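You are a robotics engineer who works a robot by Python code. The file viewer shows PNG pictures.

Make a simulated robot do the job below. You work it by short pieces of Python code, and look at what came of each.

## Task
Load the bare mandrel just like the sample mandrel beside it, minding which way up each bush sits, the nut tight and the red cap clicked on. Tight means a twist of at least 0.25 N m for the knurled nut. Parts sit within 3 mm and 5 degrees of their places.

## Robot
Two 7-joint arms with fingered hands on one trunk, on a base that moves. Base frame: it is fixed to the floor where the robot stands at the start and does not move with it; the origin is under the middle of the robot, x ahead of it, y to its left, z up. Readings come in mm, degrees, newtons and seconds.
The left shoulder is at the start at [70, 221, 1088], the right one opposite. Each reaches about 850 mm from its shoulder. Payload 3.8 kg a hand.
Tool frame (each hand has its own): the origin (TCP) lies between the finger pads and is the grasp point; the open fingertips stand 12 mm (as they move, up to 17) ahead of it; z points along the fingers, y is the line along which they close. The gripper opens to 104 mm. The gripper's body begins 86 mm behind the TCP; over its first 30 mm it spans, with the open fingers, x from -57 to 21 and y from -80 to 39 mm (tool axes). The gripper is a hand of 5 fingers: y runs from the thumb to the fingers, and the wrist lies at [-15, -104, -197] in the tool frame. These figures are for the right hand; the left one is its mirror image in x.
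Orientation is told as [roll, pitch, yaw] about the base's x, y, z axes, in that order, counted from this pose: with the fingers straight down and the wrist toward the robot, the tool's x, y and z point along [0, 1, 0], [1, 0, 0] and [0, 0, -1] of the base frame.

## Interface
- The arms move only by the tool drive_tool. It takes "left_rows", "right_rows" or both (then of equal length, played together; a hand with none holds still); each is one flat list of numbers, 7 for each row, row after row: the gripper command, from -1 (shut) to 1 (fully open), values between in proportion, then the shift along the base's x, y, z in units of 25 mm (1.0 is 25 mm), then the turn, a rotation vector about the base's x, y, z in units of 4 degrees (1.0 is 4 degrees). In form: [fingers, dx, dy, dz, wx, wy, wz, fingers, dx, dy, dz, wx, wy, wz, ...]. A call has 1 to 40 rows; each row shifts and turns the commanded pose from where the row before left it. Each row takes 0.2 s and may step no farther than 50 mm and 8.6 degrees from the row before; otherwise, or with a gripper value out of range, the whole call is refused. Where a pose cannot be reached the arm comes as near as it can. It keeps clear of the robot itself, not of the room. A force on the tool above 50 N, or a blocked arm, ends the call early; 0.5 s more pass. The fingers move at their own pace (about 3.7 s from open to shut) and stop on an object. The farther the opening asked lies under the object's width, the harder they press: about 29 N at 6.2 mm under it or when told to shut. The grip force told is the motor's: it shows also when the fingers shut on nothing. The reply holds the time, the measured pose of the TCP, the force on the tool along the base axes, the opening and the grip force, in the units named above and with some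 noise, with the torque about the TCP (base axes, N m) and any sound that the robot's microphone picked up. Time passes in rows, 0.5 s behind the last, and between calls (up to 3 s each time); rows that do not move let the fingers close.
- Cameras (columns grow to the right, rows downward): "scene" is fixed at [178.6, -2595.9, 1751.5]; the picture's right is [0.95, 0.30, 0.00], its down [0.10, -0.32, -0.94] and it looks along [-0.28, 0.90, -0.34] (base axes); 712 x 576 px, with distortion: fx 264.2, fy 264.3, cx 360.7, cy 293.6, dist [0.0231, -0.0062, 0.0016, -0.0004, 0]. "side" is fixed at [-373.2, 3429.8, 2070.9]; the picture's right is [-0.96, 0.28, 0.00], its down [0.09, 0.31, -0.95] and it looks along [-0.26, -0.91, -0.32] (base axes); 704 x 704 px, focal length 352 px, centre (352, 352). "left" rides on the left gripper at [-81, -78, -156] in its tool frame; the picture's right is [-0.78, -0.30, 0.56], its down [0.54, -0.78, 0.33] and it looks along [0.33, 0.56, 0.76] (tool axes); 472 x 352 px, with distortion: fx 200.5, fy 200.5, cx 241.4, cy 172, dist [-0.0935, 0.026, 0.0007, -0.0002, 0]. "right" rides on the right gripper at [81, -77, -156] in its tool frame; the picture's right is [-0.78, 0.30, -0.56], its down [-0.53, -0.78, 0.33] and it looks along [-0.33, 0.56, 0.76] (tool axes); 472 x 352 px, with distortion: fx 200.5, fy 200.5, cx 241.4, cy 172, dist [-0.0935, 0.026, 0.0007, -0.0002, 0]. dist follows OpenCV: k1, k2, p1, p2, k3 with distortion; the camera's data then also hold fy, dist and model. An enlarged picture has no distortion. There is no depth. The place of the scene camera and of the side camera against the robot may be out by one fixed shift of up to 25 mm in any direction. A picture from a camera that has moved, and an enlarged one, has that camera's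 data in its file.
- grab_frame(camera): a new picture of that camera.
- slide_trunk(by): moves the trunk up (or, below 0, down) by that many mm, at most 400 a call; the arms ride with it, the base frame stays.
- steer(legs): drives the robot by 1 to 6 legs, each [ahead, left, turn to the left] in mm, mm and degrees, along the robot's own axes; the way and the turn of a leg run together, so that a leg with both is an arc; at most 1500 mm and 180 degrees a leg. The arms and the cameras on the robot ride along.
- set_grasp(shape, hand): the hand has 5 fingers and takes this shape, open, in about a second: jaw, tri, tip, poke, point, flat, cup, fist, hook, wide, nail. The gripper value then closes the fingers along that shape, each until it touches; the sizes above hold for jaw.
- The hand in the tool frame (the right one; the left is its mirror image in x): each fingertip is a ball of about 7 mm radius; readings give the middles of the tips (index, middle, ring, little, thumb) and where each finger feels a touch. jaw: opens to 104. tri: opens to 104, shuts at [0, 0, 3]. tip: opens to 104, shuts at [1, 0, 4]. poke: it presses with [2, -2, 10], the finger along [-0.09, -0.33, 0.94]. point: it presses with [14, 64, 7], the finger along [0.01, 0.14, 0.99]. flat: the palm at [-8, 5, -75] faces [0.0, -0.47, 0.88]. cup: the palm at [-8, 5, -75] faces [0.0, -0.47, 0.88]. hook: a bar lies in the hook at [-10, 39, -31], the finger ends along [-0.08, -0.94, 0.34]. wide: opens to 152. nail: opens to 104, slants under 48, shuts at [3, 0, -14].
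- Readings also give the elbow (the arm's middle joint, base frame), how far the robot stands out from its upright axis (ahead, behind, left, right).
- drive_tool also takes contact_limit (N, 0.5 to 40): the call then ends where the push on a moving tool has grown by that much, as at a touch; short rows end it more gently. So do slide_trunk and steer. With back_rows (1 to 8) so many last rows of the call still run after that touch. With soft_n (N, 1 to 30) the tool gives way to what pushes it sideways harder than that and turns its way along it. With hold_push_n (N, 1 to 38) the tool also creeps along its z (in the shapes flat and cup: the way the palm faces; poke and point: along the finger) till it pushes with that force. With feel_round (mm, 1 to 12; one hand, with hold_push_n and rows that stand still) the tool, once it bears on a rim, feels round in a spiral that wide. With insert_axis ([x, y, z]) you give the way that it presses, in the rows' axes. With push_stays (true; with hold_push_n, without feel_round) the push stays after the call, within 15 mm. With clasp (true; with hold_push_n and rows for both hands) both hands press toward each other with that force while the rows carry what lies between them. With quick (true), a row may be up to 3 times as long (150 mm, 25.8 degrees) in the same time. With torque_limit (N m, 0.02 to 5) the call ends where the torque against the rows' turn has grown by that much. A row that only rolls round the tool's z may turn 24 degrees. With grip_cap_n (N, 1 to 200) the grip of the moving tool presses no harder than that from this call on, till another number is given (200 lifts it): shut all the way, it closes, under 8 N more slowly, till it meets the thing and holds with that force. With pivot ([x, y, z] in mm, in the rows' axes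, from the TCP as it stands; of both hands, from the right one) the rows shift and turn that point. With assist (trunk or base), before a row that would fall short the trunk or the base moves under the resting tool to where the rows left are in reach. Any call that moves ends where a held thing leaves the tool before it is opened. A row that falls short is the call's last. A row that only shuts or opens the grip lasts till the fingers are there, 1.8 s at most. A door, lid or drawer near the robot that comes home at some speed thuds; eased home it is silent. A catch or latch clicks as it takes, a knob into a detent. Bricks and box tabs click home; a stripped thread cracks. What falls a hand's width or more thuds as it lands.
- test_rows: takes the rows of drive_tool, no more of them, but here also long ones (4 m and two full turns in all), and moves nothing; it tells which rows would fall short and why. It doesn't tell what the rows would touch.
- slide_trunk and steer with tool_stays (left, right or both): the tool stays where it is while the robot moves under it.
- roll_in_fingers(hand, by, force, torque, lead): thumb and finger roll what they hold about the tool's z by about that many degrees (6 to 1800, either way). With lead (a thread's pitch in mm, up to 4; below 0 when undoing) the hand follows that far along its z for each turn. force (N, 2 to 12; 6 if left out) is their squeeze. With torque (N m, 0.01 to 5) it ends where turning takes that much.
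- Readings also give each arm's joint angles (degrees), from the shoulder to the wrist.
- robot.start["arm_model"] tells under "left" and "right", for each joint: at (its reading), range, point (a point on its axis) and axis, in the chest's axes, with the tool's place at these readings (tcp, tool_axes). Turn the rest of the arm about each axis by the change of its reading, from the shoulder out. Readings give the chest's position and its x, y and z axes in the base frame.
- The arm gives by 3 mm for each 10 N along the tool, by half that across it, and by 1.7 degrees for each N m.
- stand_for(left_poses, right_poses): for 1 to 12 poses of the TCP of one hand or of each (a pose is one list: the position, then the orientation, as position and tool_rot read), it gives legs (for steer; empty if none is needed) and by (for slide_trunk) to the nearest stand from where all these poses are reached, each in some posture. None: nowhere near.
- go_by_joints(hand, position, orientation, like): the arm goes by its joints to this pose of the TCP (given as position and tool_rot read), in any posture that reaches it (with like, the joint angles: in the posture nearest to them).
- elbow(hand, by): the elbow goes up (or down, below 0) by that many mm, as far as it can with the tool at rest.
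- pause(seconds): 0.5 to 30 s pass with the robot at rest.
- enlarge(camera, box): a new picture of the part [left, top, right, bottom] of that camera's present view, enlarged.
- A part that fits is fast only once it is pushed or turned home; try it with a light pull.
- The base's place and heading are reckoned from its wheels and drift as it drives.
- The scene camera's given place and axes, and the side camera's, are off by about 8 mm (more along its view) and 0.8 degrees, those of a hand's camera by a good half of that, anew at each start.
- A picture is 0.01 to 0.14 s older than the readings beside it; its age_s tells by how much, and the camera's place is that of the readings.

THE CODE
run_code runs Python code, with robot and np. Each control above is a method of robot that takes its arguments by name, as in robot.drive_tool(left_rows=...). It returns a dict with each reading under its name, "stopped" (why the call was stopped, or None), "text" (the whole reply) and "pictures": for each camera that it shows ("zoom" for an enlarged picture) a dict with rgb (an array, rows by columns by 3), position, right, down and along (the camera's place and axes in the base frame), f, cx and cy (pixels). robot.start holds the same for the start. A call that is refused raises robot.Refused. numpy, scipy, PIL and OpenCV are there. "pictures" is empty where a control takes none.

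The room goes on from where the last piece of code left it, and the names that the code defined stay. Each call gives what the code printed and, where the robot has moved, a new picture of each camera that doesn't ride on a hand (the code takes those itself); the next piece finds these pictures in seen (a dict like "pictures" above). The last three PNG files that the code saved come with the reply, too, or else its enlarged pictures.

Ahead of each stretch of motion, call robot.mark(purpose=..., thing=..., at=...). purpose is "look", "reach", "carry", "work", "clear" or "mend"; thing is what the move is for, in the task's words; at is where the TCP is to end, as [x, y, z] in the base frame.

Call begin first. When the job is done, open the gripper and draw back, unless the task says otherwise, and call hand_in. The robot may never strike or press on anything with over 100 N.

Request:
begin()

```text
The code runs in /workdir/runs/start0.
clock: 0.0
left_position: [505.6, 64.5, 1261.6]
left_tool_rot: [0.0, 0.2, 0.1]
left_wrist_force: [0.1, 0.0, 1.0]
left_moment: [-0.01, -0.01, -0.01]
left_gripper_width: 103.7
left_grip_force: 0.2
left_shape: jaw
left_fingertips: [[-6.3, 58.2, 2.7], [11.0, 58.8, 4.2], [27.8, 60.3, 0.6], [43.5, 57.2, -18.1], [-0.3, -58.7, 2.6]]
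left_joint angles: [128.8, 20.1, -58.1, 78.4, 73.5, -115.2, 51.9]
left_elbow: [316.0, 297.5, 1229.9]
right_position: [403.2, -363.9, 1215.2]
right_tool_rot: [0.0, -0.1, 0.0]
right_wrist_force: [0.4, -0.6, -0.3]
right_moment: [-0.01, 0.0, -0.03]
right_gripper_width: 103.8
right_grip_force: 0.0
right_shape: jaw
right_fingertips: [[5.3, 58.0, 2.4], [-11.0, 59.6, 4.4], [-28.6, 59.2, 0.2], [-42.8, 56.9, -19.2], [-0.3, -59.4, 2.4]]
right_joint angles: [118.0, 73.5, -45.2, 104.4, 90.2, -115.2, 28.6]
right_elbow: [162.6, -495.3, 1134.6]
trunk travel left (down, up): [-173.0, 284.0]
robot x, y, heading: [-0.3, 2.2, 0.2]
stands out: [583.0, 316.0, 377.0, 566.0]
chest position: [30.1, -1.0, 1095.8]
chest axes: [[0.9778, 0.0, -0.2097], [0.0, 1.0, 0.0001], [0.2097, -0.0001, 0.9778]]
at 0 s; pictures: scene, side
```

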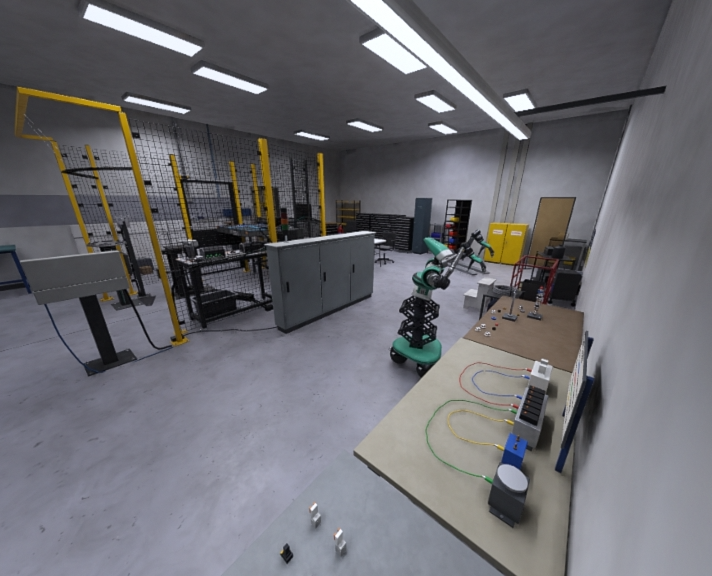

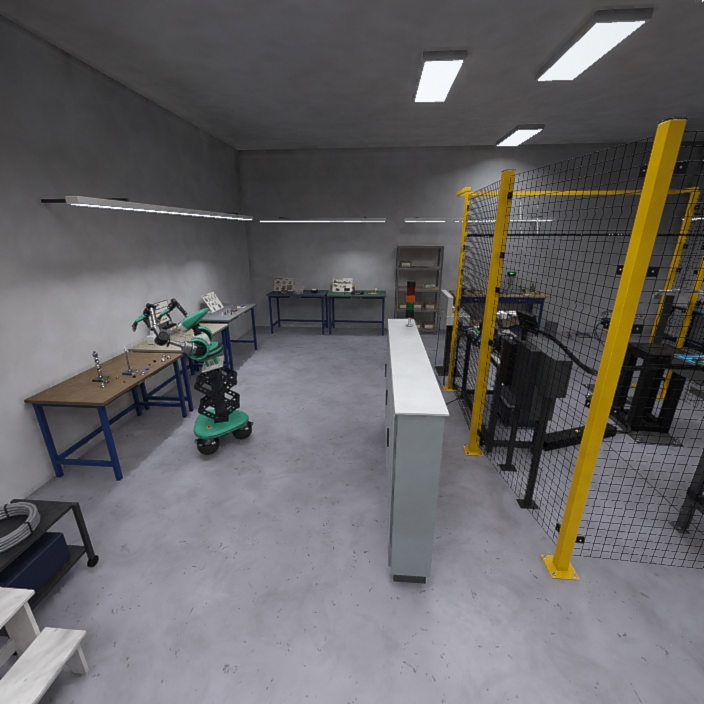

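```python
from PIL import Image
import json
def save(p,name,scale=1):
    im=Image.fromarray(np.asarray(p['rgb']).astype(np.uint8))
    if scale!=1: im=im.resize((int(im.width*scale),int(im.height*scale)),Image.LANCZOS)
    im.save(name)
def info(p): return {k:v for k,v in p.items() if k!='rgb'}
print(robot.start.keys())
print(robot.start['arm_model'])
l=robot.grab_frame(camera='left'); print(l['text']); L0=l['pictures']['left']; print(info(L0))
r=robot.grab_frame(camera='right'); R0=r['pictures']['right']; print(info(R0))
save(L0,'L0.png',2);save(R0,'R0.png',2)
z=robot.enlarge(camera='scene',box=[460,270,570,360]); Z=z['pictures']['zoom']; print(info(Z),Z['rgb'].shape); save(Z,'Z.png')
```

```text
dict_keys(['stopped', 'text', 'clock', 'left_position', 'left_tool_rot', 'left_wrist_force', 'left_moment', 'left_gripper_width', 'left_grip_force', 'left_shape', 'left_fingertips', 'left_joint angles', 'left_elbow', 'right_position', 'right_tool_rot', 'right_wrist_force', 'right_moment', 'right_gripper_width', 'right_grip_force', 'right_shape', 'right_fingertips', 'right_joint angles', 'right_elbow', 'trunk travel left (down, up)', 'robot x, y, heading', 'stands out', 'chest position', 'chest axes', 'pictures', 'arm_model'])
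{'left': {'at': [128.85, 20.12, -58.13, 78.41, 73.5, -115.17, 51.92], 'range': [[-66.0, 170.0], [-23.0, 147.0], [-147.0, 147.0], [2.0, 144.0], [-164.0, 164.0], [-115.0, 115.0], [-172.0, 172.0]], 'point': [[39.7, 152.2, 0.2], [39.7, 221.2, 0.2], [103.7, 251.3, 51.8], [250.1, 298.1, 189.8], [276.6, 238.1, 276.9], [286.7, 79.3, 433.2], [328.2, 79.3, 397.1]], 'axis': [[0.0, -1.0, 0.0001], [-0.6275, 0.0001, 0.7787], [-0.7311, -0.3441, -0.5891], [0.6743, -0.4959, -0.5472], [-0.0451, 0.712, -0.7008], [-0.5152, -0.6176, -0.5942], [-0.7554, -0.0003, 0.6553]], 'slides': [False, False, False, False, False, False, False], 'tcp': [430.1, 64.3, 262.1], 'tool_axes': [[-0.0009, 1.0, -0.0007], [0.9779, 0.001, 0.209], [0.209, -0.0005, -0.9779]]}, 'right': {'at': [118.01, 73.51, -45.2, 104.42, 90.25, -115.17, 28.64], 'range': [[-66.0, 170.0], [-23.0, 147.0], [-147.0, 147.0], [2.0, 144.0], [-164.0, 164.0], [-115.0, 115.0], [-172.0, 172.0]], 'point': [[39.7, -152.0, 0.2], [39.6, -221.0, 0.2], [61.6, -305.0, 11.9], [120.8, -495.1, 67.0], [150.8, -475.5, 170.0], [195.1, -378.8, 366.0], [236.6, -378.8, 330.0]], 'axis': [[0.0, -1.0, 0.0001], [0.4699, -0.0001, -0.8827], [0.2505, -0.9589, 0.1334], [-0.9299, -0.1999, 0.3088], [0.1986, 0.4338, 0.8788], [0.3137, -0.8777, 0.3624], [0.7559, -0.0001, -0.6546]], 'slides': [False, False, False, False, False, False, False], 'tcp': [338.6, -363.8, 195.1], 'tool_axes': [[0.0001, 1.0, -0.0001], [0.9778, -0.0001, 0.2097], [0.2097, -0.0001, -0.9778]]}}
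taken
{'position': array([ 430.3,  -16.9, 1418.6]), 'right': array([-0.2964, -0.7768, -0.5556]), 'down': array([-0.778 ,  0.5338, -0.3312]), 'along': array([ 0.5539,  0.3342, -0.7626]), 'f': 200.5, 'cx': 241.4, 'cy': 172.0, 'fy': 200.5, 'dist': array([-0.0935,  0.026 ,  0.0007, -0.0002,  0.    ]), 'model': 'radial', 'age_s': 0.052}
{'position': array([ 325.5, -283.1, 1371.1]), 'right': array([ 0.2944, -0.7765,  0.5572]), 'down': array([-0.776 , -0.5345, -0.3349]), 'along': array([ 0.5579, -0.3337, -0.7599]), 'f': 200.5, 'cx': 241.4, 'cy': 172.0, 'fy': 200.5, 'dist': array([-0.0935,  0.026 ,  0.0007, -0.0002,  0.    ]), 'model': 'radial', 'age_s': 0.036}
{'position': array([  178.6, -2595.9,  1751.5]), 'right': array([0.9547, 0.2977, 0.    ]), 'down': array([ 0.1006, -0.3225, -0.9412]), 'along': array([-0.2802,  0.8985, -0.3378]), 'f': 1703.3, 'cx': -630.1, 'cy': 152.1, 'age_s': 0.085} (577, 712, 3)
at 0 s; pictures: L0.png, R0.png, Z.png
```

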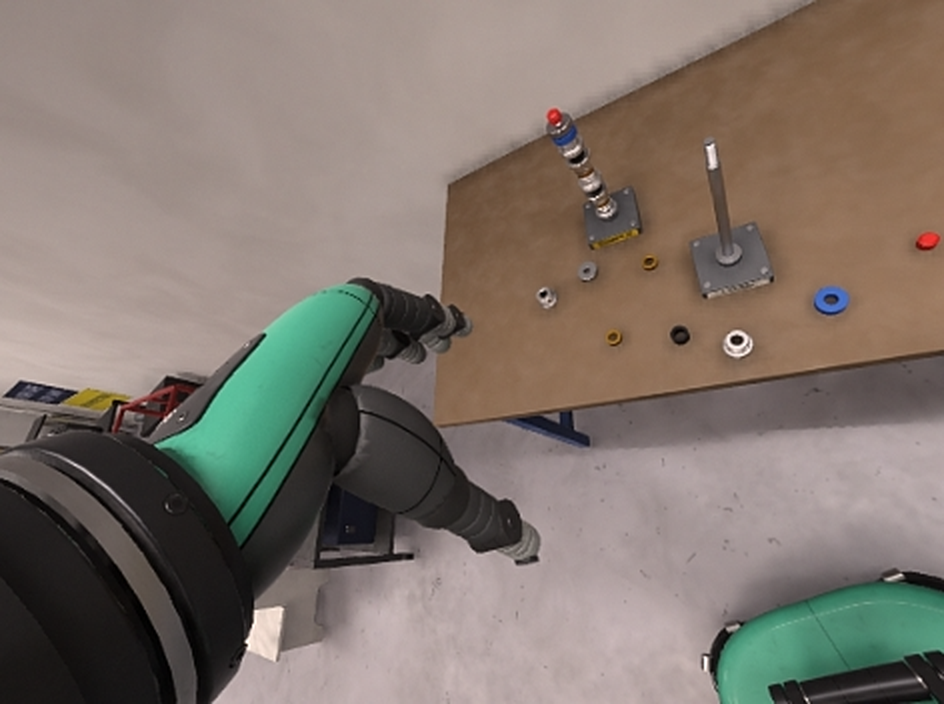

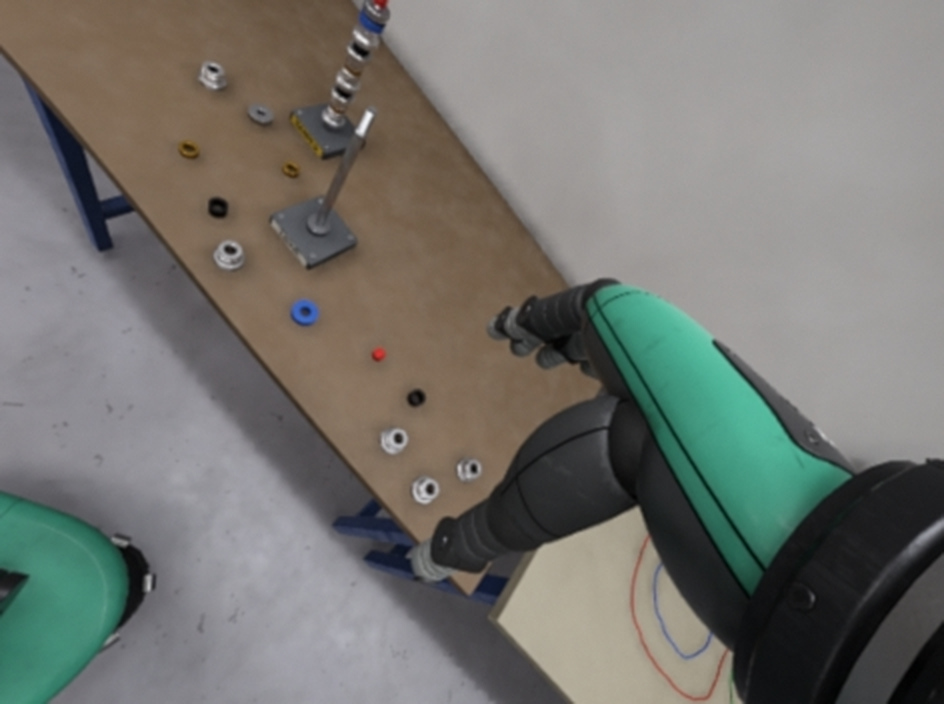

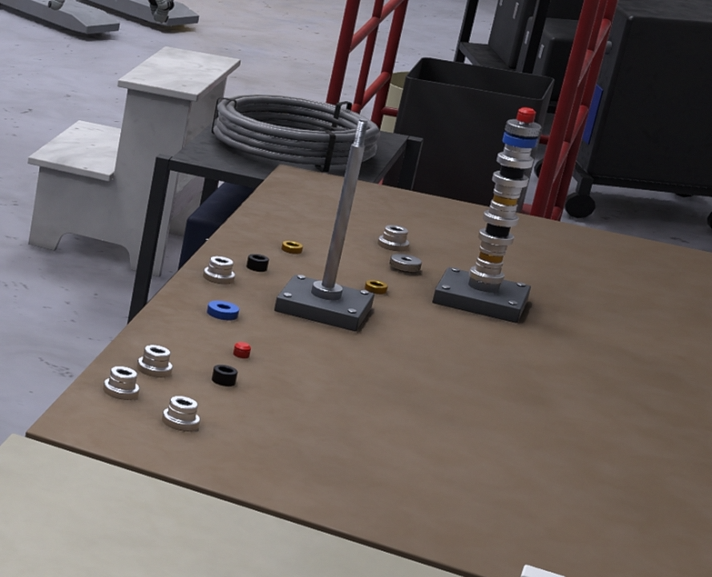

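```python
def zoom(cam,box,name=None,scale=1):
    z=robot.enlarge(camera=cam,box=[float(b) for b in box]); Z=z['pictures']['zoom']
    if name: save(Z,name,scale)
    return Z
Zs=zoom('scene',[519,282,563,324],'a.png',1.5); print(info(Zs),Zs['rgb'].shape)
Zl=zoom('left',[255,48,335,128],'b.png',2); print(info(Zl),Zl['rgb'].shape)
Zd=zoom('side',[75,343,125,393],'c.png',1.5); print(info(Zd),Zd['rgb'].shape)
```

```text
{'position': array([  178.6, -2595.9,  1751.5]), 'right': array([0.9547, 0.2977, 0.    ]), 'down': array([ 0.1006, -0.3225, -0.9412]), 'along': array([-0.2802,  0.8985, -0.3378]), 'f': 3658.5, 'cx': -2118.4, 'cy': 161.6, 'age_s': 0.085} (577, 712, 3)
{'position': array([ 430.3,  -16.9, 1418.6]), 'right': array([-0.2964, -0.7768, -0.5556]), 'down': array([-0.778 ,  0.5338, -0.3312]), 'along': array([ 0.5539,  0.3342, -0.7626]), 'f': 811.6, 'cx': 8.4, 'cy': 529.9, 'age_s': 0.052} (351, 472, 3)
{'position': array([-373.2, 3429.8, 2070.9]), 'right': array([-0.9607,  0.2777,  0.    ]), 'down': array([ 0.0885,  0.3061, -0.9479]), 'along': array([-0.2632, -0.9106, -0.3186]), 'f': 4953.7, 'cx': 3900.2, 'cy': 126.7, 'age_s': 0.112} (704, 704, 3)
at 0 s; pictures: a.png, b.png, c.png
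```

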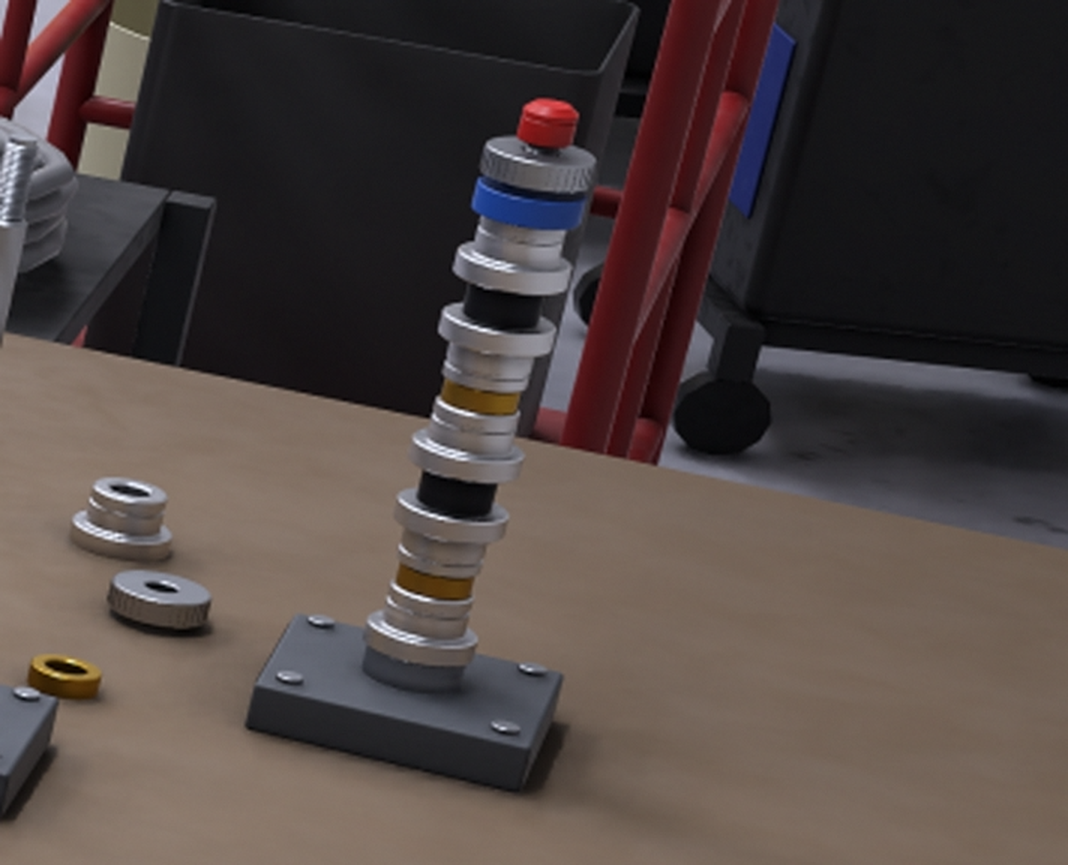

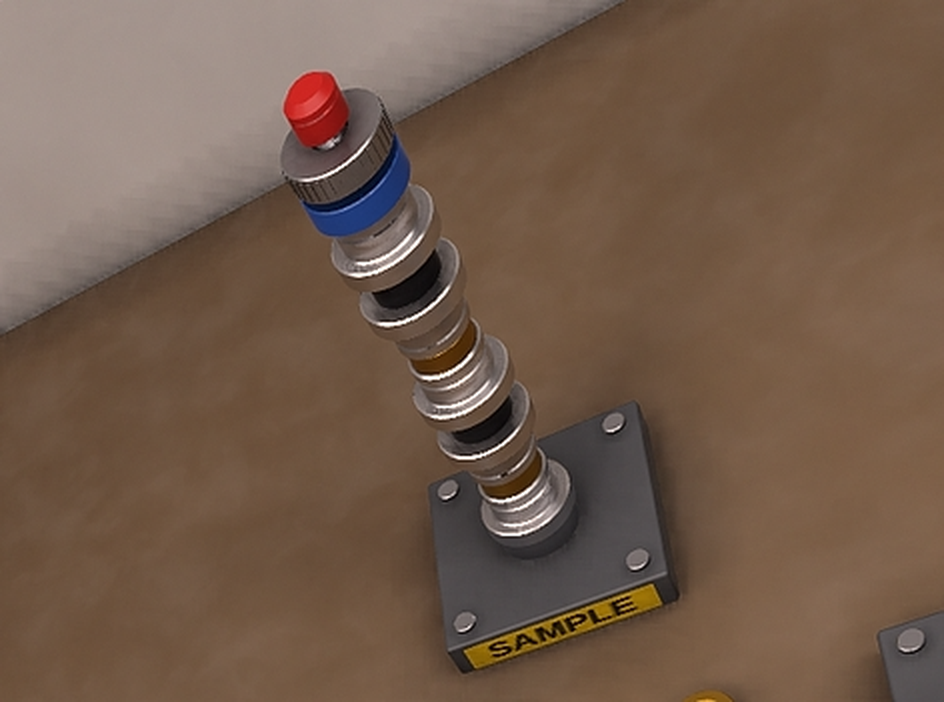

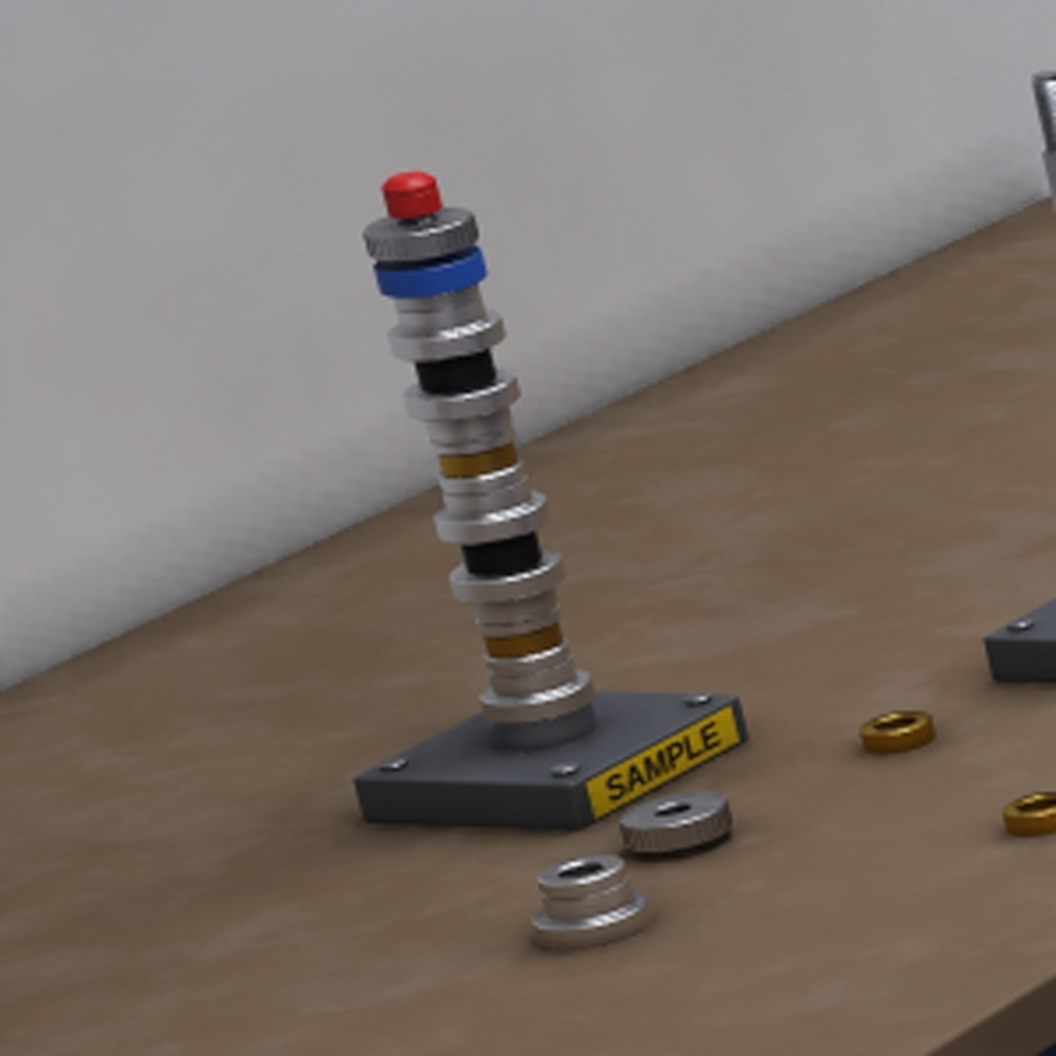

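```python
Za=zoom('scene',[472,305,516,342],'a.png',1.5)
Zb=zoom('side',[110,343,175,385],'b.png',1.5)
Zc=zoom('left',[315,60,415,160],'c.png',2.2)
```

```text
at 0 s; pictures: a.png, b.png, c.png
```

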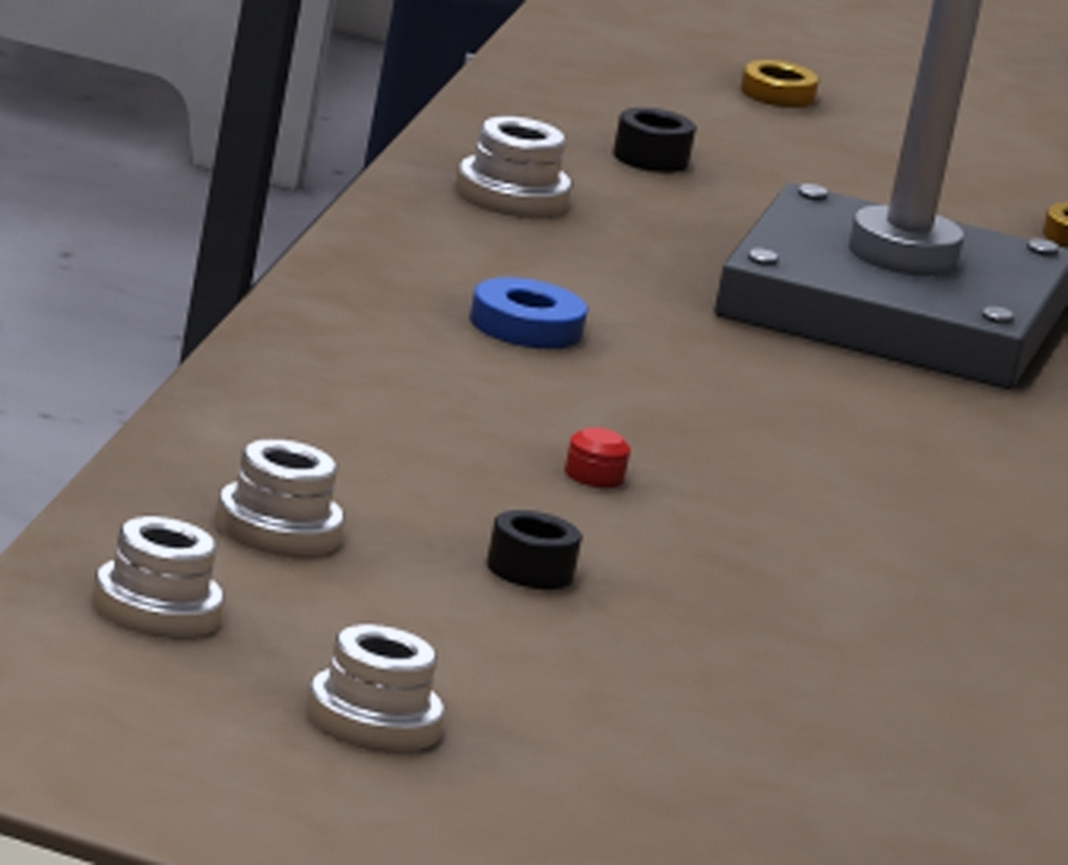

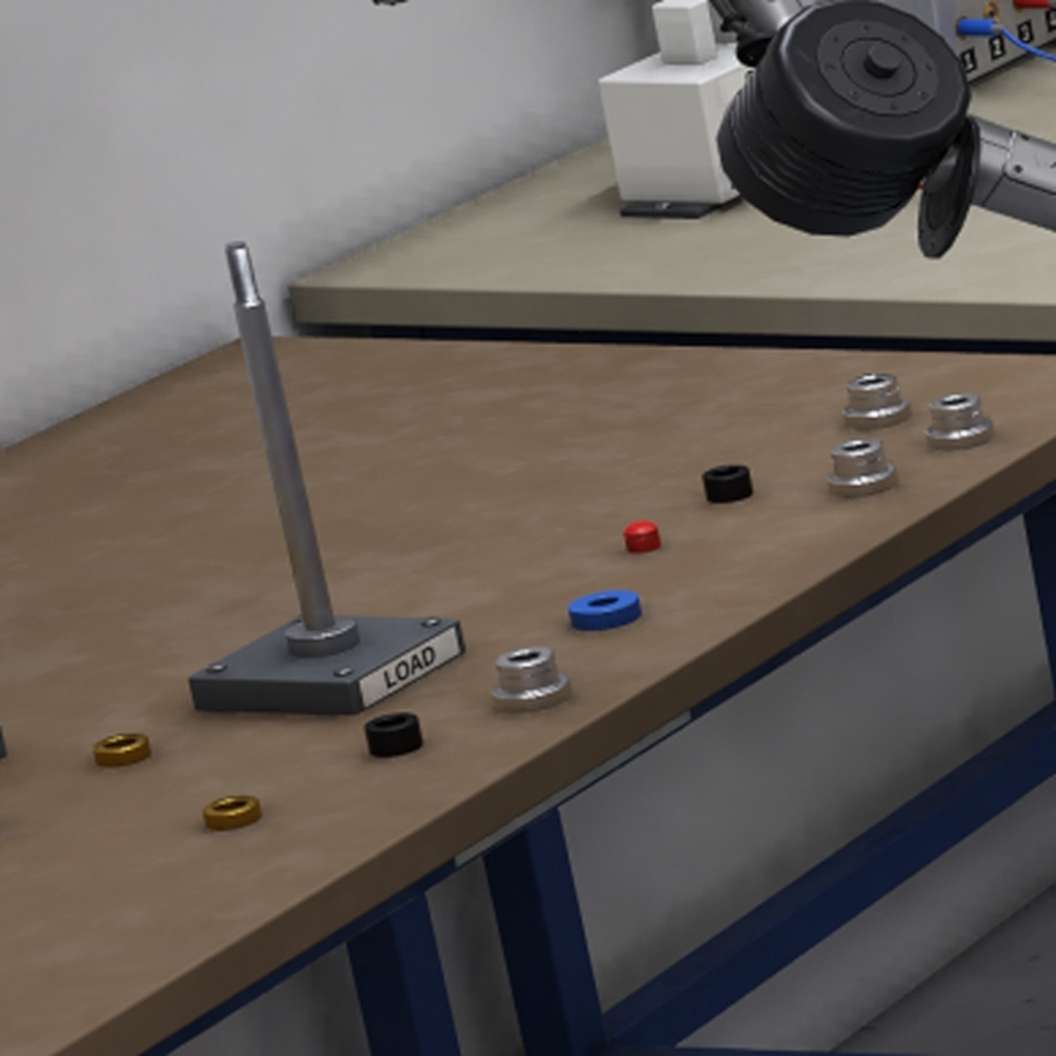

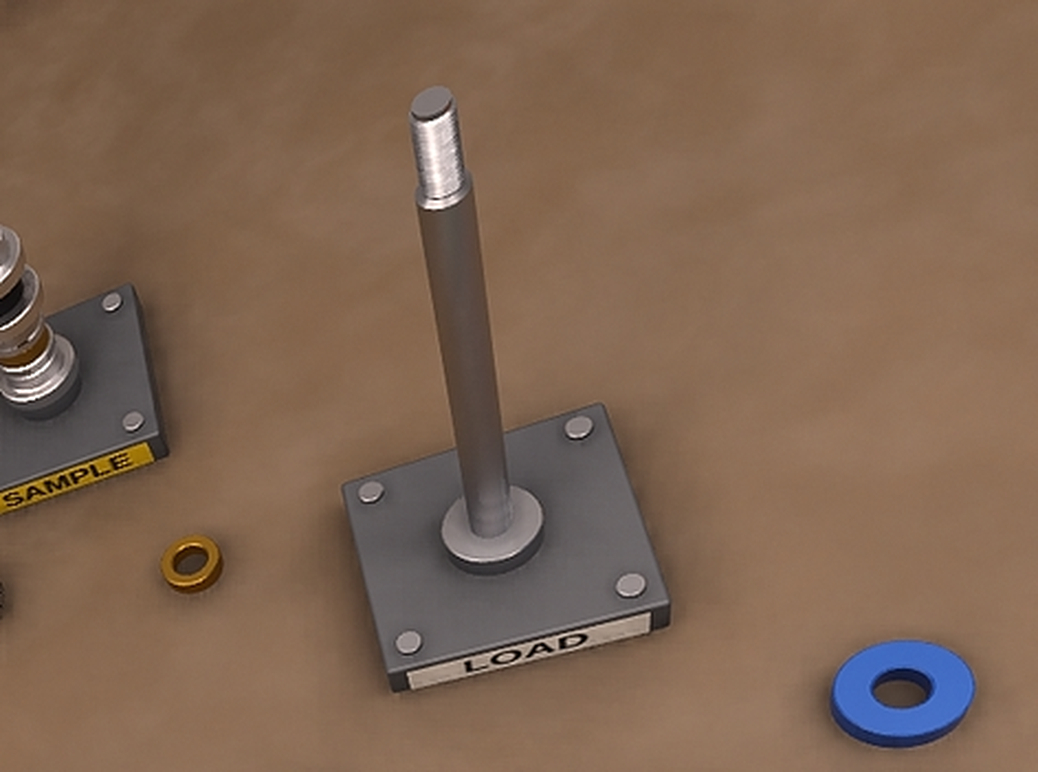

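```python
import cv2
from scipy.spatial.transform import Rotation as Rot
from scipy.optimize import least_squares
np.set_printoptions(precision=2,suppress=True,linewidth=160)
def camR(p):
    M=np.array([p['right'],p['down'],p['along']]).T
    u,s,vt=np.linalg.svd(M); return u@vt
def Kmat(p): return np.array([[p['f'],0,p['cx']],[0,p.get('fy',p['f']),p['cy']],[0,0,1.]])
def ray(p,uv):
    d=np.array(p.get('dist',np.zeros(5)),float)
    n=cv2.undistortPoints(np.array([[uv]],float),Kmat(p),d)[0,0]
    v=camR(p)@np.array([n[0],n[1],1]); return np.array(p['position'],float),v/np.linalg.norm(v)
def proj(p,X):
    X=np.atleast_2d(X).astype(float)
    Xc=(X-np.array(p['position']))@camR(p)
    d=np.array(p.get('dist',np.zeros(5)),float)
    uv,_=cv2.projectPoints(Xc,np.zeros(3),np.zeros(3),Kmat(p),d); return uv[:,0,:]
def tri(rays):
    A=np.zeros((3,3));b=np.zeros(3)
    for o,d in rays:
        M=np.eye(3)-np.outer(d,d);A+=M;b+=M@o
    X=np.linalg.solve(A,b)
    return X,[np.linalg.norm(np.cross(X-o,d)) for o,d in rays]
def onz(p,uv,z):
    o,d=ray(p,uv); return o+d*(z-o[2])/d[2]
pl={'bushA':(544,293),'nut':(587,270),'brass1':(650,261),'brass2':(614,337),'black1':(680,333),'bushB':(737,340),'blue':(831,299),'cap':(929,239),'tip':(709,141),'samplecap':(553,114)}
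pr={'bushA':(214,69),'nut':(261,114),'brass1':(291,168),'brass2':(189,148),'black1':(219,205),'bushB':(231,249),'blue':(305,311),'cap':(379,353),'tip':(371,111),'black2':(417,397),'bushC':(398,437),'bushD':(429,487),'bushE':(473,467)}
rough={}
for k in pl:
    if k in pr:
        X,e=tri([ray(L0,np.array(pl[k])/2),ray(R0,np.array(pr[k])/2)]); rough[k]=X; print(k,X,np.round(e,1))
```

```text
bushA [882.92  93.   817.56] [0.8 0.8]
nut [885.18   6.21 796.43] [1.4 1.4]
brass1 [827.39 -89.9  793.52] [1.2 1.2]
brass2 [740.72  28.57 794.77] [1.1 1.1]
black1 [686.52 -59.54 794.63] [1.6 1.6]
bushB [ 630.61 -116.38  802.58] [0.9 0.9]
blue [ 620.09 -246.73  783.5 ] [1.7 1.7]
cap [ 625.95 -376.36  783.54] [1.8 1.8]
tip [ 754.97 -185.57 1043.27] [0.2 0.2]
at 0 s; pictures: none, as the robot has not moved
```

```python
for k in ['black2','bushC','bushD','bushE']:
    rough[k]=onz(R0,np.array(pr[k])/2, 785 if k=='black2' else 795); print(k,rough[k])
# table edges
for nm,p,pts in [('L',L0,[(437,427),(943,352),(448,185),(815,0)]),('R',R0,[(0,48),(470,594),(352,0),(570,285)])]:
    for q in pts: print(nm,q,onz(p,np.array(q)/2,780))
def zoom_at(cam,X,mag=6,base=None):
    if base is None: base=robot.grab_frame(camera=cam)['pictures'][cam]
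    H,W=base['rgb'].shape[:2]
    u,v=proj(base,X)[0]; w=W/mag/2; h=H/mag/2
    if not(0<u<W and 0<v<H): return None
    u=min(max(u,w),W-w); v=min(max(v,h),H-h)
    return zoom(cam,[u-w,v-h,u+w,v+h])
S0=robot.start['pictures']['scene']; D0=robot.start['pictures']['side']
print(info(S0)); print(info(D0))
bases={'left':L0,'right':R0,'scene':S0,'side':D0}
rough['base']=np.array([755,-186,800.]); rough['sbase']=onz(L0,(303,106),815); rough['stop']=rough['sbase']+[0,0,215];rough['smid']=rough['sbase']+[0,0,110]
Z0={}
for k,X in rough.items():
    for c in bases:
        z=zoom_at(c,X,6 if c in('left','right') else 12,bases[c])
        if z is not None: Z0[k,c]=z
def crop(p,X,half_mm,out=240):
    u,v=proj(p,X)[0]; d=(np.array(X)-p['position'])@p['along']; h=half_mm*p['f']/d
    im=Image.fromarray(p['rgb']).transform((out,out),Image.EXTENT,(u+.5-h,v+.5-h,u+.5+h,v+.5+h),Image.BICUBIC)
    return im
def sheet(ims,cols,name):
    w,h=ims[0].size; rows=(len(ims)+cols-1)//cols
    S=Image.new('RGB',(w*cols,h*rows))
    for i,im in enumerate(ims): S.paste(im,((i%cols)*w,(i//cols)*h))
    S.save(name)
for c,n in [('left','a.png'),('right','b.png')]:
    ks=[k for k in rough if (k,c) in Z0 and k not in('smid',)]; print(c,ks)
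    sheet([crop(Z0[k,c],rough[k],40,300) for k in ks],4,n)
```

```text
black2 [ 591.34 -464.1   785.  ]
bushC [ 514.26 -459.54  795.  ]
bushD [ 468.63 -536.82  795.  ]
bushE [ 529.53 -598.29  795.  ]
L (437, 427) [784.75 427.55 780.  ]
L (943, 352) [ 502.99 -290.39  780.  ]
L (448, 185) [1413.82  189.5   780.  ]
L (815, 0) [1109.77 -599.49  780.  ]
R (0, 48) [711.8  254.22 780.  ]
R (470, 594) [ 353.94 -671.23  780.  ]
R (352, 0) [1394.88  109.91  780.  ]
R (570, 285) [1066.34 -709.67  780.  ]
{'position': array([  178.6, -2595.9,  1751.5]), 'right': array([0.95, 0.3 , 0.  ]), 'down': array([ 0.1 , -0.32, -0.94]), 'along': array([-0.28,  0.9 , -0.34]), 'f': 264.2, 'cx': 360.7, 'cy': 293.6, 'fy': 264.3, 'dist': array([ 0.02, -0.01,  0.  , -0.  ,  0.  ]), 'model': 'radial', 'age_s': 0.085}
{'position': array([-373.2, 3429.8, 2070.9]), 'right': array([-0.96,  0.28,  0.  ]), 'down': array([ 0.09,  0.31, -0.95]), 'along': array([-0.26, -0.91, -0.32]), 'f': 351.8, 'cx': 352.0, 'cy': 352.0, 'age_s': 0.112}
left ['bushA', 'nut', 'brass1', 'brass2', 'black1', 'bushB', 'blue', 'cap', 'tip', 'base', 'sbase', 'stop']
right ['bushA', 'nut', 'brass1', 'brass2', 'black1', 'bushB', 'blue', 'cap', 'tip', 'black2', 'bushC', 'bushD', 'bushE', 'base', 'sbase', 'stop']
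at 0 s; pictures: a.png, b.png
```

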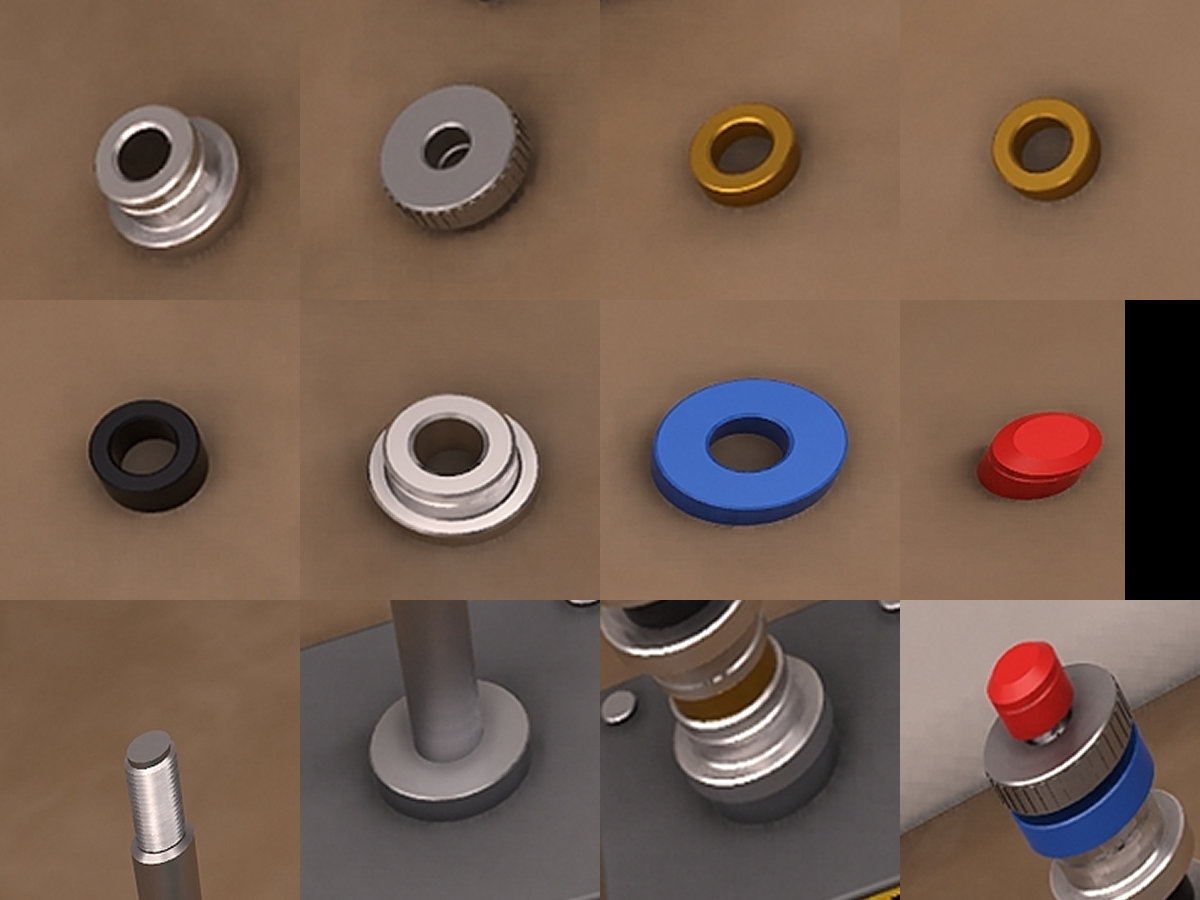

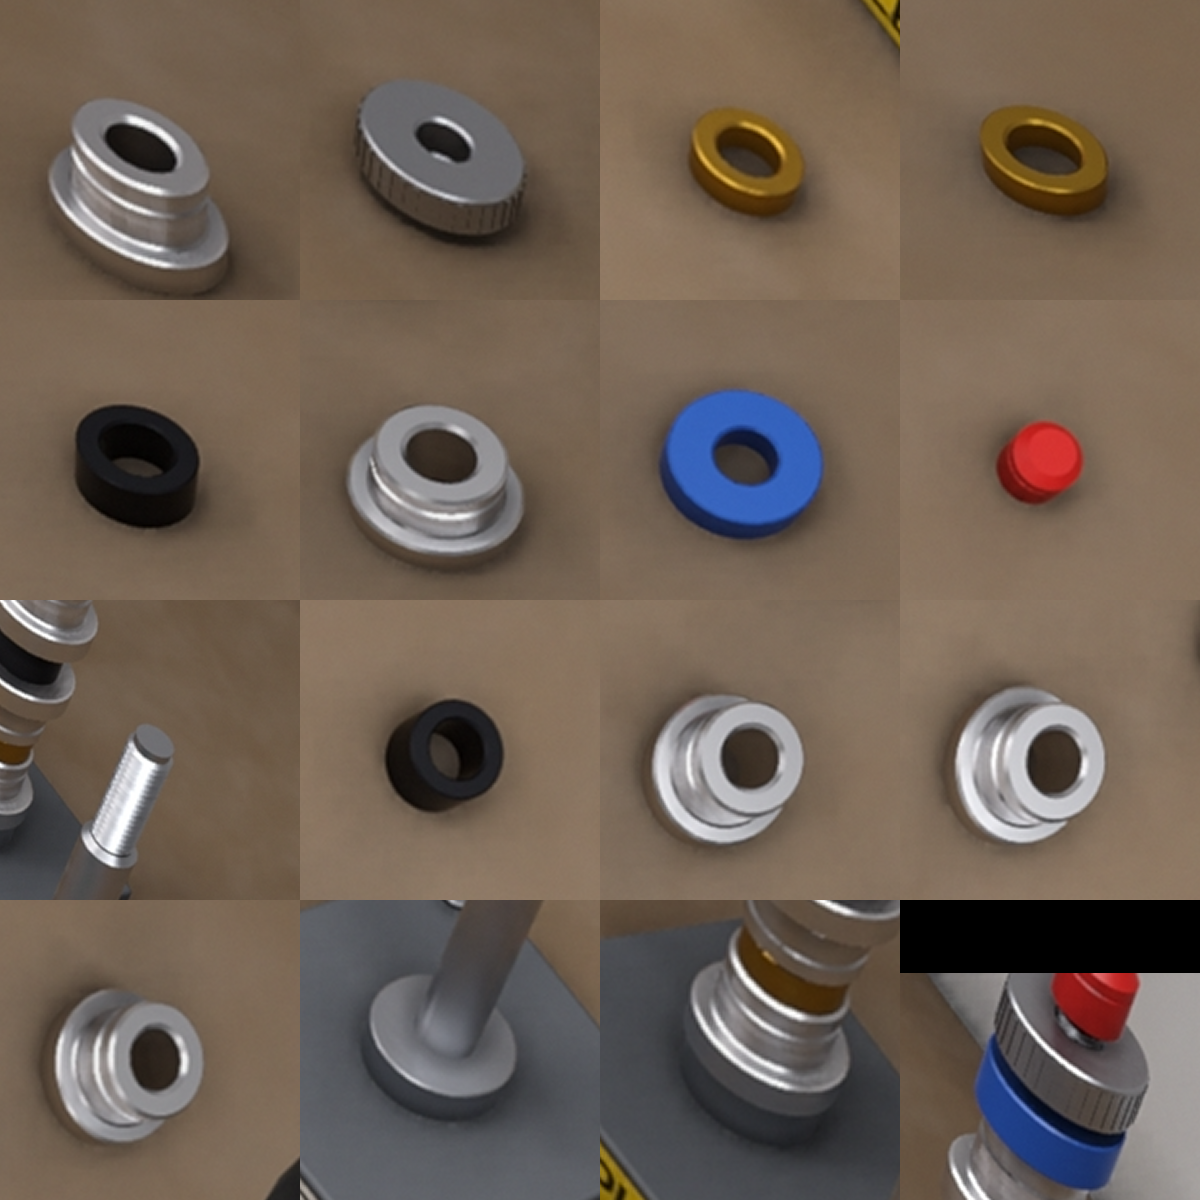

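```python
print([ (Z0[k,'left']['position'],Z0[k,'left']['along'].tolist()) for k in ['nut','blue','tip']])
for c,n in [('scene','a.png'),('side','b.png')]:
    ks=[k for k in rough if (k,c) in Z0 and k not in('smid',)]; print(c,ks)
    sheet([crop(Z0[k,c],rough[k],80,300) for k in ks],4,n)
```

```text
[(array([ 430.3,  -16.9, 1418.6]), [0.5539, 0.3342, -0.7626]), (array([ 430.3,  -16.9, 1418.6]), [0.5539, 0.3342, -0.7626]), (array([ 430.3,  -16.9, 1418.6]), [0.5539, 0.3342, -0.7626])]
scene ['bushA', 'nut', 'brass1', 'brass2', 'black1', 'bushB', 'blue', 'cap', 'tip', 'black2', 'bushC', 'bushD', 'bushE', 'base', 'sbase', 'stop']
side ['bushA', 'nut', 'brass1', 'brass2', 'black1', 'bushB', 'blue', 'cap', 'tip', 'black2', 'bushC', 'bushD', 'bushE', 'base', 'sbase', 'stop']
at 0 s; pictures: a.png, b.png
```

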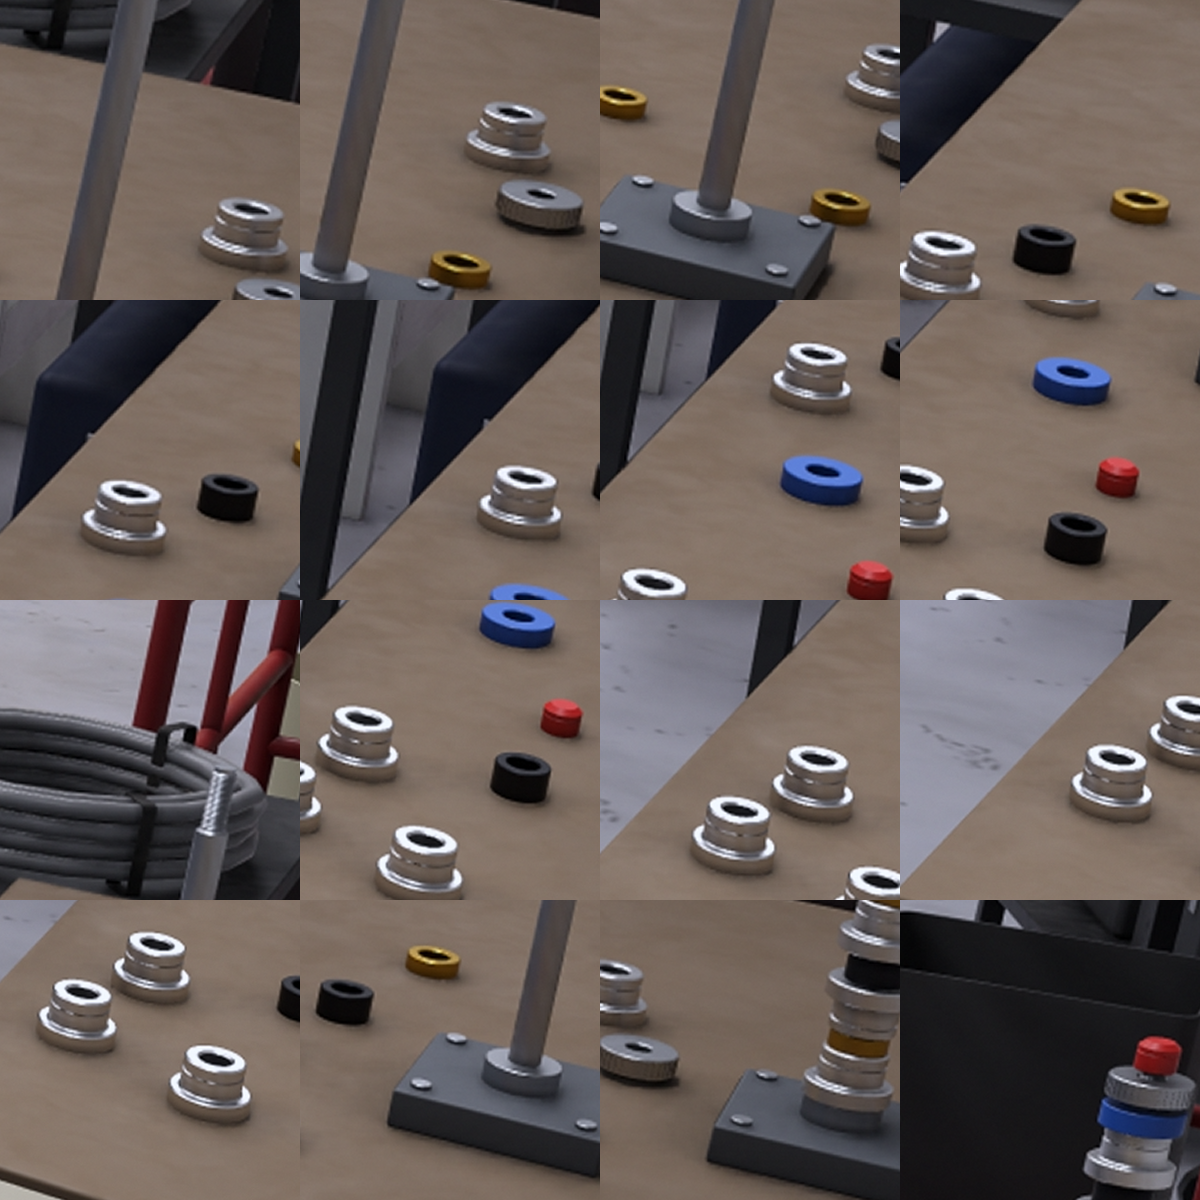

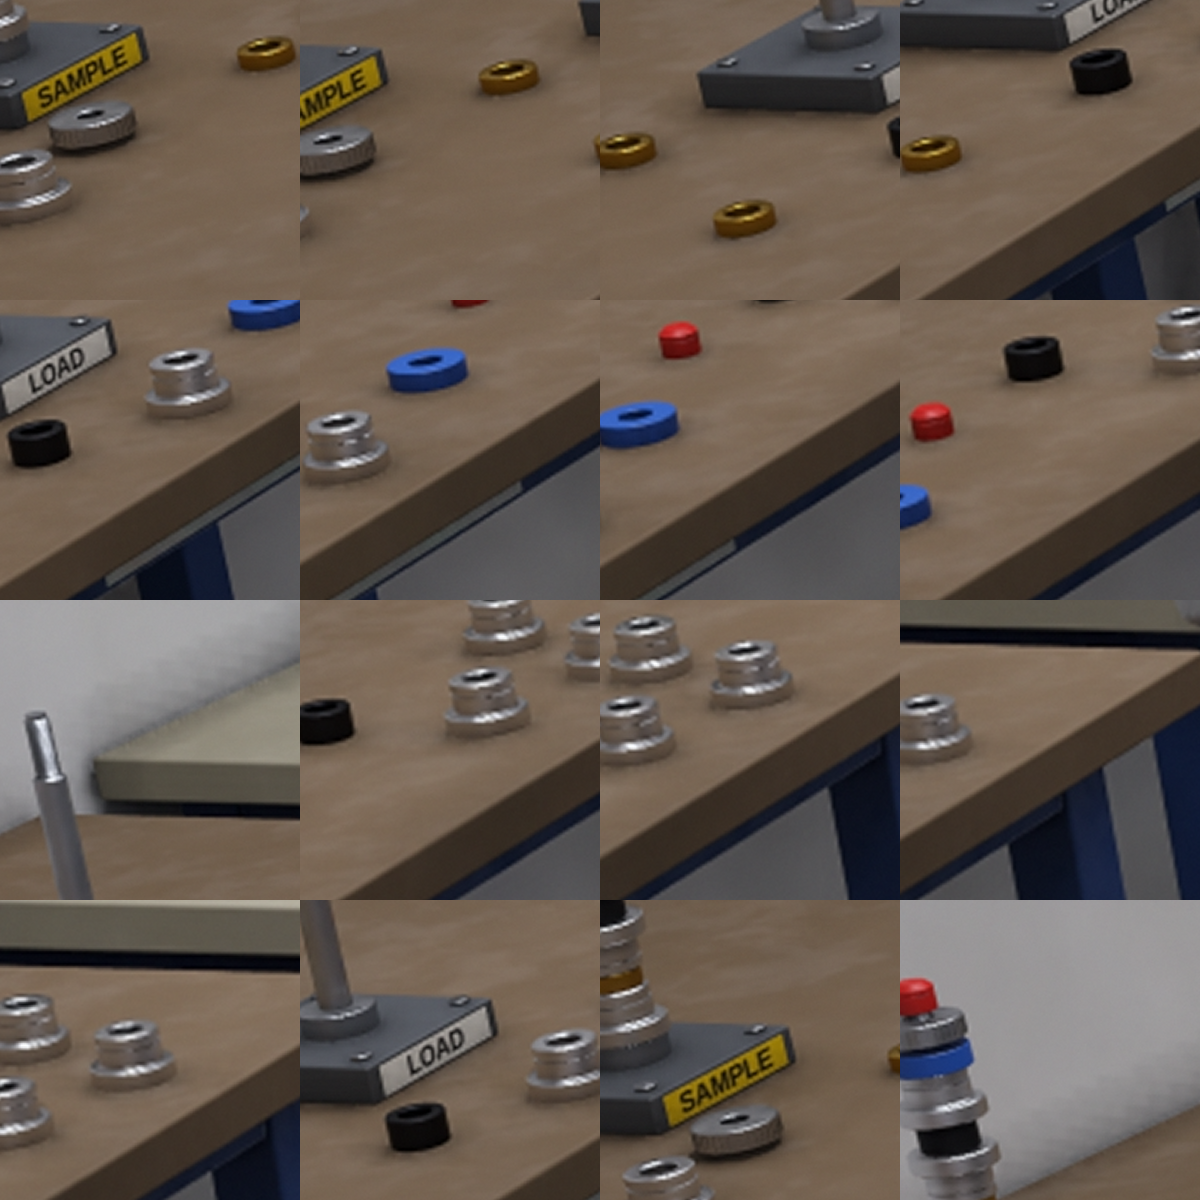

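```python
def uncrop(p,X,half,q,out=300):
    u,v=proj(p,X)[0]; d=(np.array(X)-p['position'])@p['along']; h=half*p['f']/d
    return np.array([u-h+(q[0]%out+.5)*2*h/out, v-h+(q[1]%out+.5)*2*h/out])
def norm_uv(p,uv): return np.array([(uv[0]-p['cx'])/p['f'],(uv[1]-p['cy'])/p['f']])
picks={'left':[('bushA','bushA',144,154),('nut','nut',448,148),('brass1','brass1',743,148),('brass2','brass2',1041,143),('black1','black1',144,444),('bushB','bushB',450,446),('blue','blue',750,443),('cap','cap',1051,438),('tip','tip',151,747),('base','base',450,739),('scap','stop',1021,669)],
'right':[(k,k,a,b) for k,a,b in [('bushA',140,147),('nut',444,140),('brass1',748,150),('brass2',1044,149),('black1',138,448),('bushB',442,454),('blue',745,454),('cap',1048,449),('tip',152,742),('black2',456,747),('bushC',751,757),('bushD',1055,761),('bushE',157,1058),('base',443,1035)]],
'scene':[(k,k,a,b) for k,a,b in [('bushA',250,208),('nut',541,194),('brass1',841,199),('brass2',1140,198),('black1',228,484),('bushB',526,477),('blue',822,470),('cap',1119,464),('tip',223,770),('black2',522,764),('bushC',818,758),('bushD',1116,758),('bushE',215,1059),('base',523,1065)]]+[('scap','stop',1159,1041)],
'side':[('bushA','bushA',22,161),('nut','bushA',91,115),('brass1','bushA',266,46),('brass2','brass1',744,211),('base','brass1',840,23),('black1','brass2',1100,58),('bushB','black1',182,359),('blue','bushB',427,361),('cap','blue',678,327),('black2','cap',1033,345),('tip','tip',35,715),('bushC','black2',480,678),('bushE','bushC',644,625),('bushD','bushC',746,650),('scap','stop',913,984)]}
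obs0=[]
for c,l in picks.items():
    for nm,k,a,b in l:
        p=Z0[k,c]; obs0.append((c,nm,norm_uv(p,uncrop(p,rough[k],40 if c in('left','right') else 80,(a,b))),np.array(p['position']),camR(p)))
names=['bushA','bushB','bushC','bushD','bushE','brass1','brass2','black1','black2','blue','nut','cap','tip','scap']
types=['bush','brass','black','blue','nut','cap','tip','scap','base']
def typ(n): 
    for t in types:
        if n.startswith(t): return t
cams=['left','right','scene','side']
def unpack(x):
    xy={n:x[2*i:2*i+2] for i,n in enumerate(names)}; xy['base']=xy['tip']; o=2*len(names)
    zz=dict(zip(types,x[o:o+len(types)])); o+=len(types)
    return {n:np.r_[xy[n],zz[typ(n)]] for n in xy},{c:x[o+6*i:o+6*i+6] for i,c in enumerate(cams)}
def res(x):
    P,C=unpack(x); r=[]
    for c,nm,n,pos,R in obs0:
        R2=R@Rot.from_rotvec(np.radians(C[c][3:])).as_matrix(); Xc=(P[nm]-pos-R@C[c][:3])@R2
        r+=list((Xc[:2]-n*Xc[2])/(0.4 if c in('left','right') else 0.8))
    for c in cams:
        r+=list(C[c][:3]/(3 if c in('left','right') else 15))+list(C[c][3:]/(0.35 if c in('left','right') else 0.8))
    return np.array(r)
rough['scap']=rough['stop']
x0=np.r_[np.concatenate([rough[n][:2] for n in names]),[805,790,795,790,795,795,1043,1050,810],np.zeros(24)]
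s=least_squares(res,x0); P0,C0=unpack(s.x); cov=np.linalg.inv(s.jac.T@s.jac); sd,sdc=unpack(np.sqrt(np.diag(cov)))
print('rms',np.sqrt(np.mean(s.fun**2)))
for n in P0: print(n,P0[n],sd[n])
for c in C0: print(c,C0[c],sdc[c])
```

```text
rms 0.5519701598759631
bushA [890.51  96.97 803.25] [3.11 2.84 3.07]
bushB [ 627.83 -119.27  803.25] [2.55 2.35 3.07]
bushC [ 512.07 -459.75  803.25] [2.59 2.59 3.07]
bushD [ 466.92 -537.58  803.25] [2.64 2.75 3.07]
bushE [ 527.76 -598.54  803.25] [2.75 2.91 3.07]
brass1 [831.43 -91.21 785.09] [2.93 2.6  3.13]
brass2 [744.79  29.06 785.09] [2.77 2.57 3.13]
black1 [685.43 -60.97 792.43] [2.65 2.43 3.1 ]
black2 [ 590.81 -464.85  792.43] [2.68 2.64 3.1 ]
blue [ 616.79 -249.01  787.62] [2.58 2.38 3.14]
nut [887.3    5.69 791.01] [3.05 2.74 3.15]
cap [ 622.66 -376.87  791.43] [2.66 2.52 3.14]
tip [ 750.05 -187.23 1047.  ] [2.71 2.44 2.54]
scap [ 960.35  -86.6  1052.79] [3.16 2.74 2.66]
base [ 750.05 -187.23  808.34] [2.71 2.44 3.12]
left [ 2.01  1.04 -5.51 -0.11 -0.09 -0.05] [2.21 2.29 2.14 0.16 0.1  0.15]
right [-1.78 -4.25  3.46 -0.32  0.23 -0.34] [2.24 2.24 2.17 0.14 0.11 0.13]
scene [-7.82  5.86  5.7   0.19 -0.64 -0.56] [7.32 4.96 9.1  0.11 0.16 0.11]
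side [-0.06  8.29 -5.75 -0.29  0.85  0.32] [11.18  8.28 11.93  0.07  0.15  0.15]
at 0 s; pictures: none, as the robot has not moved
```

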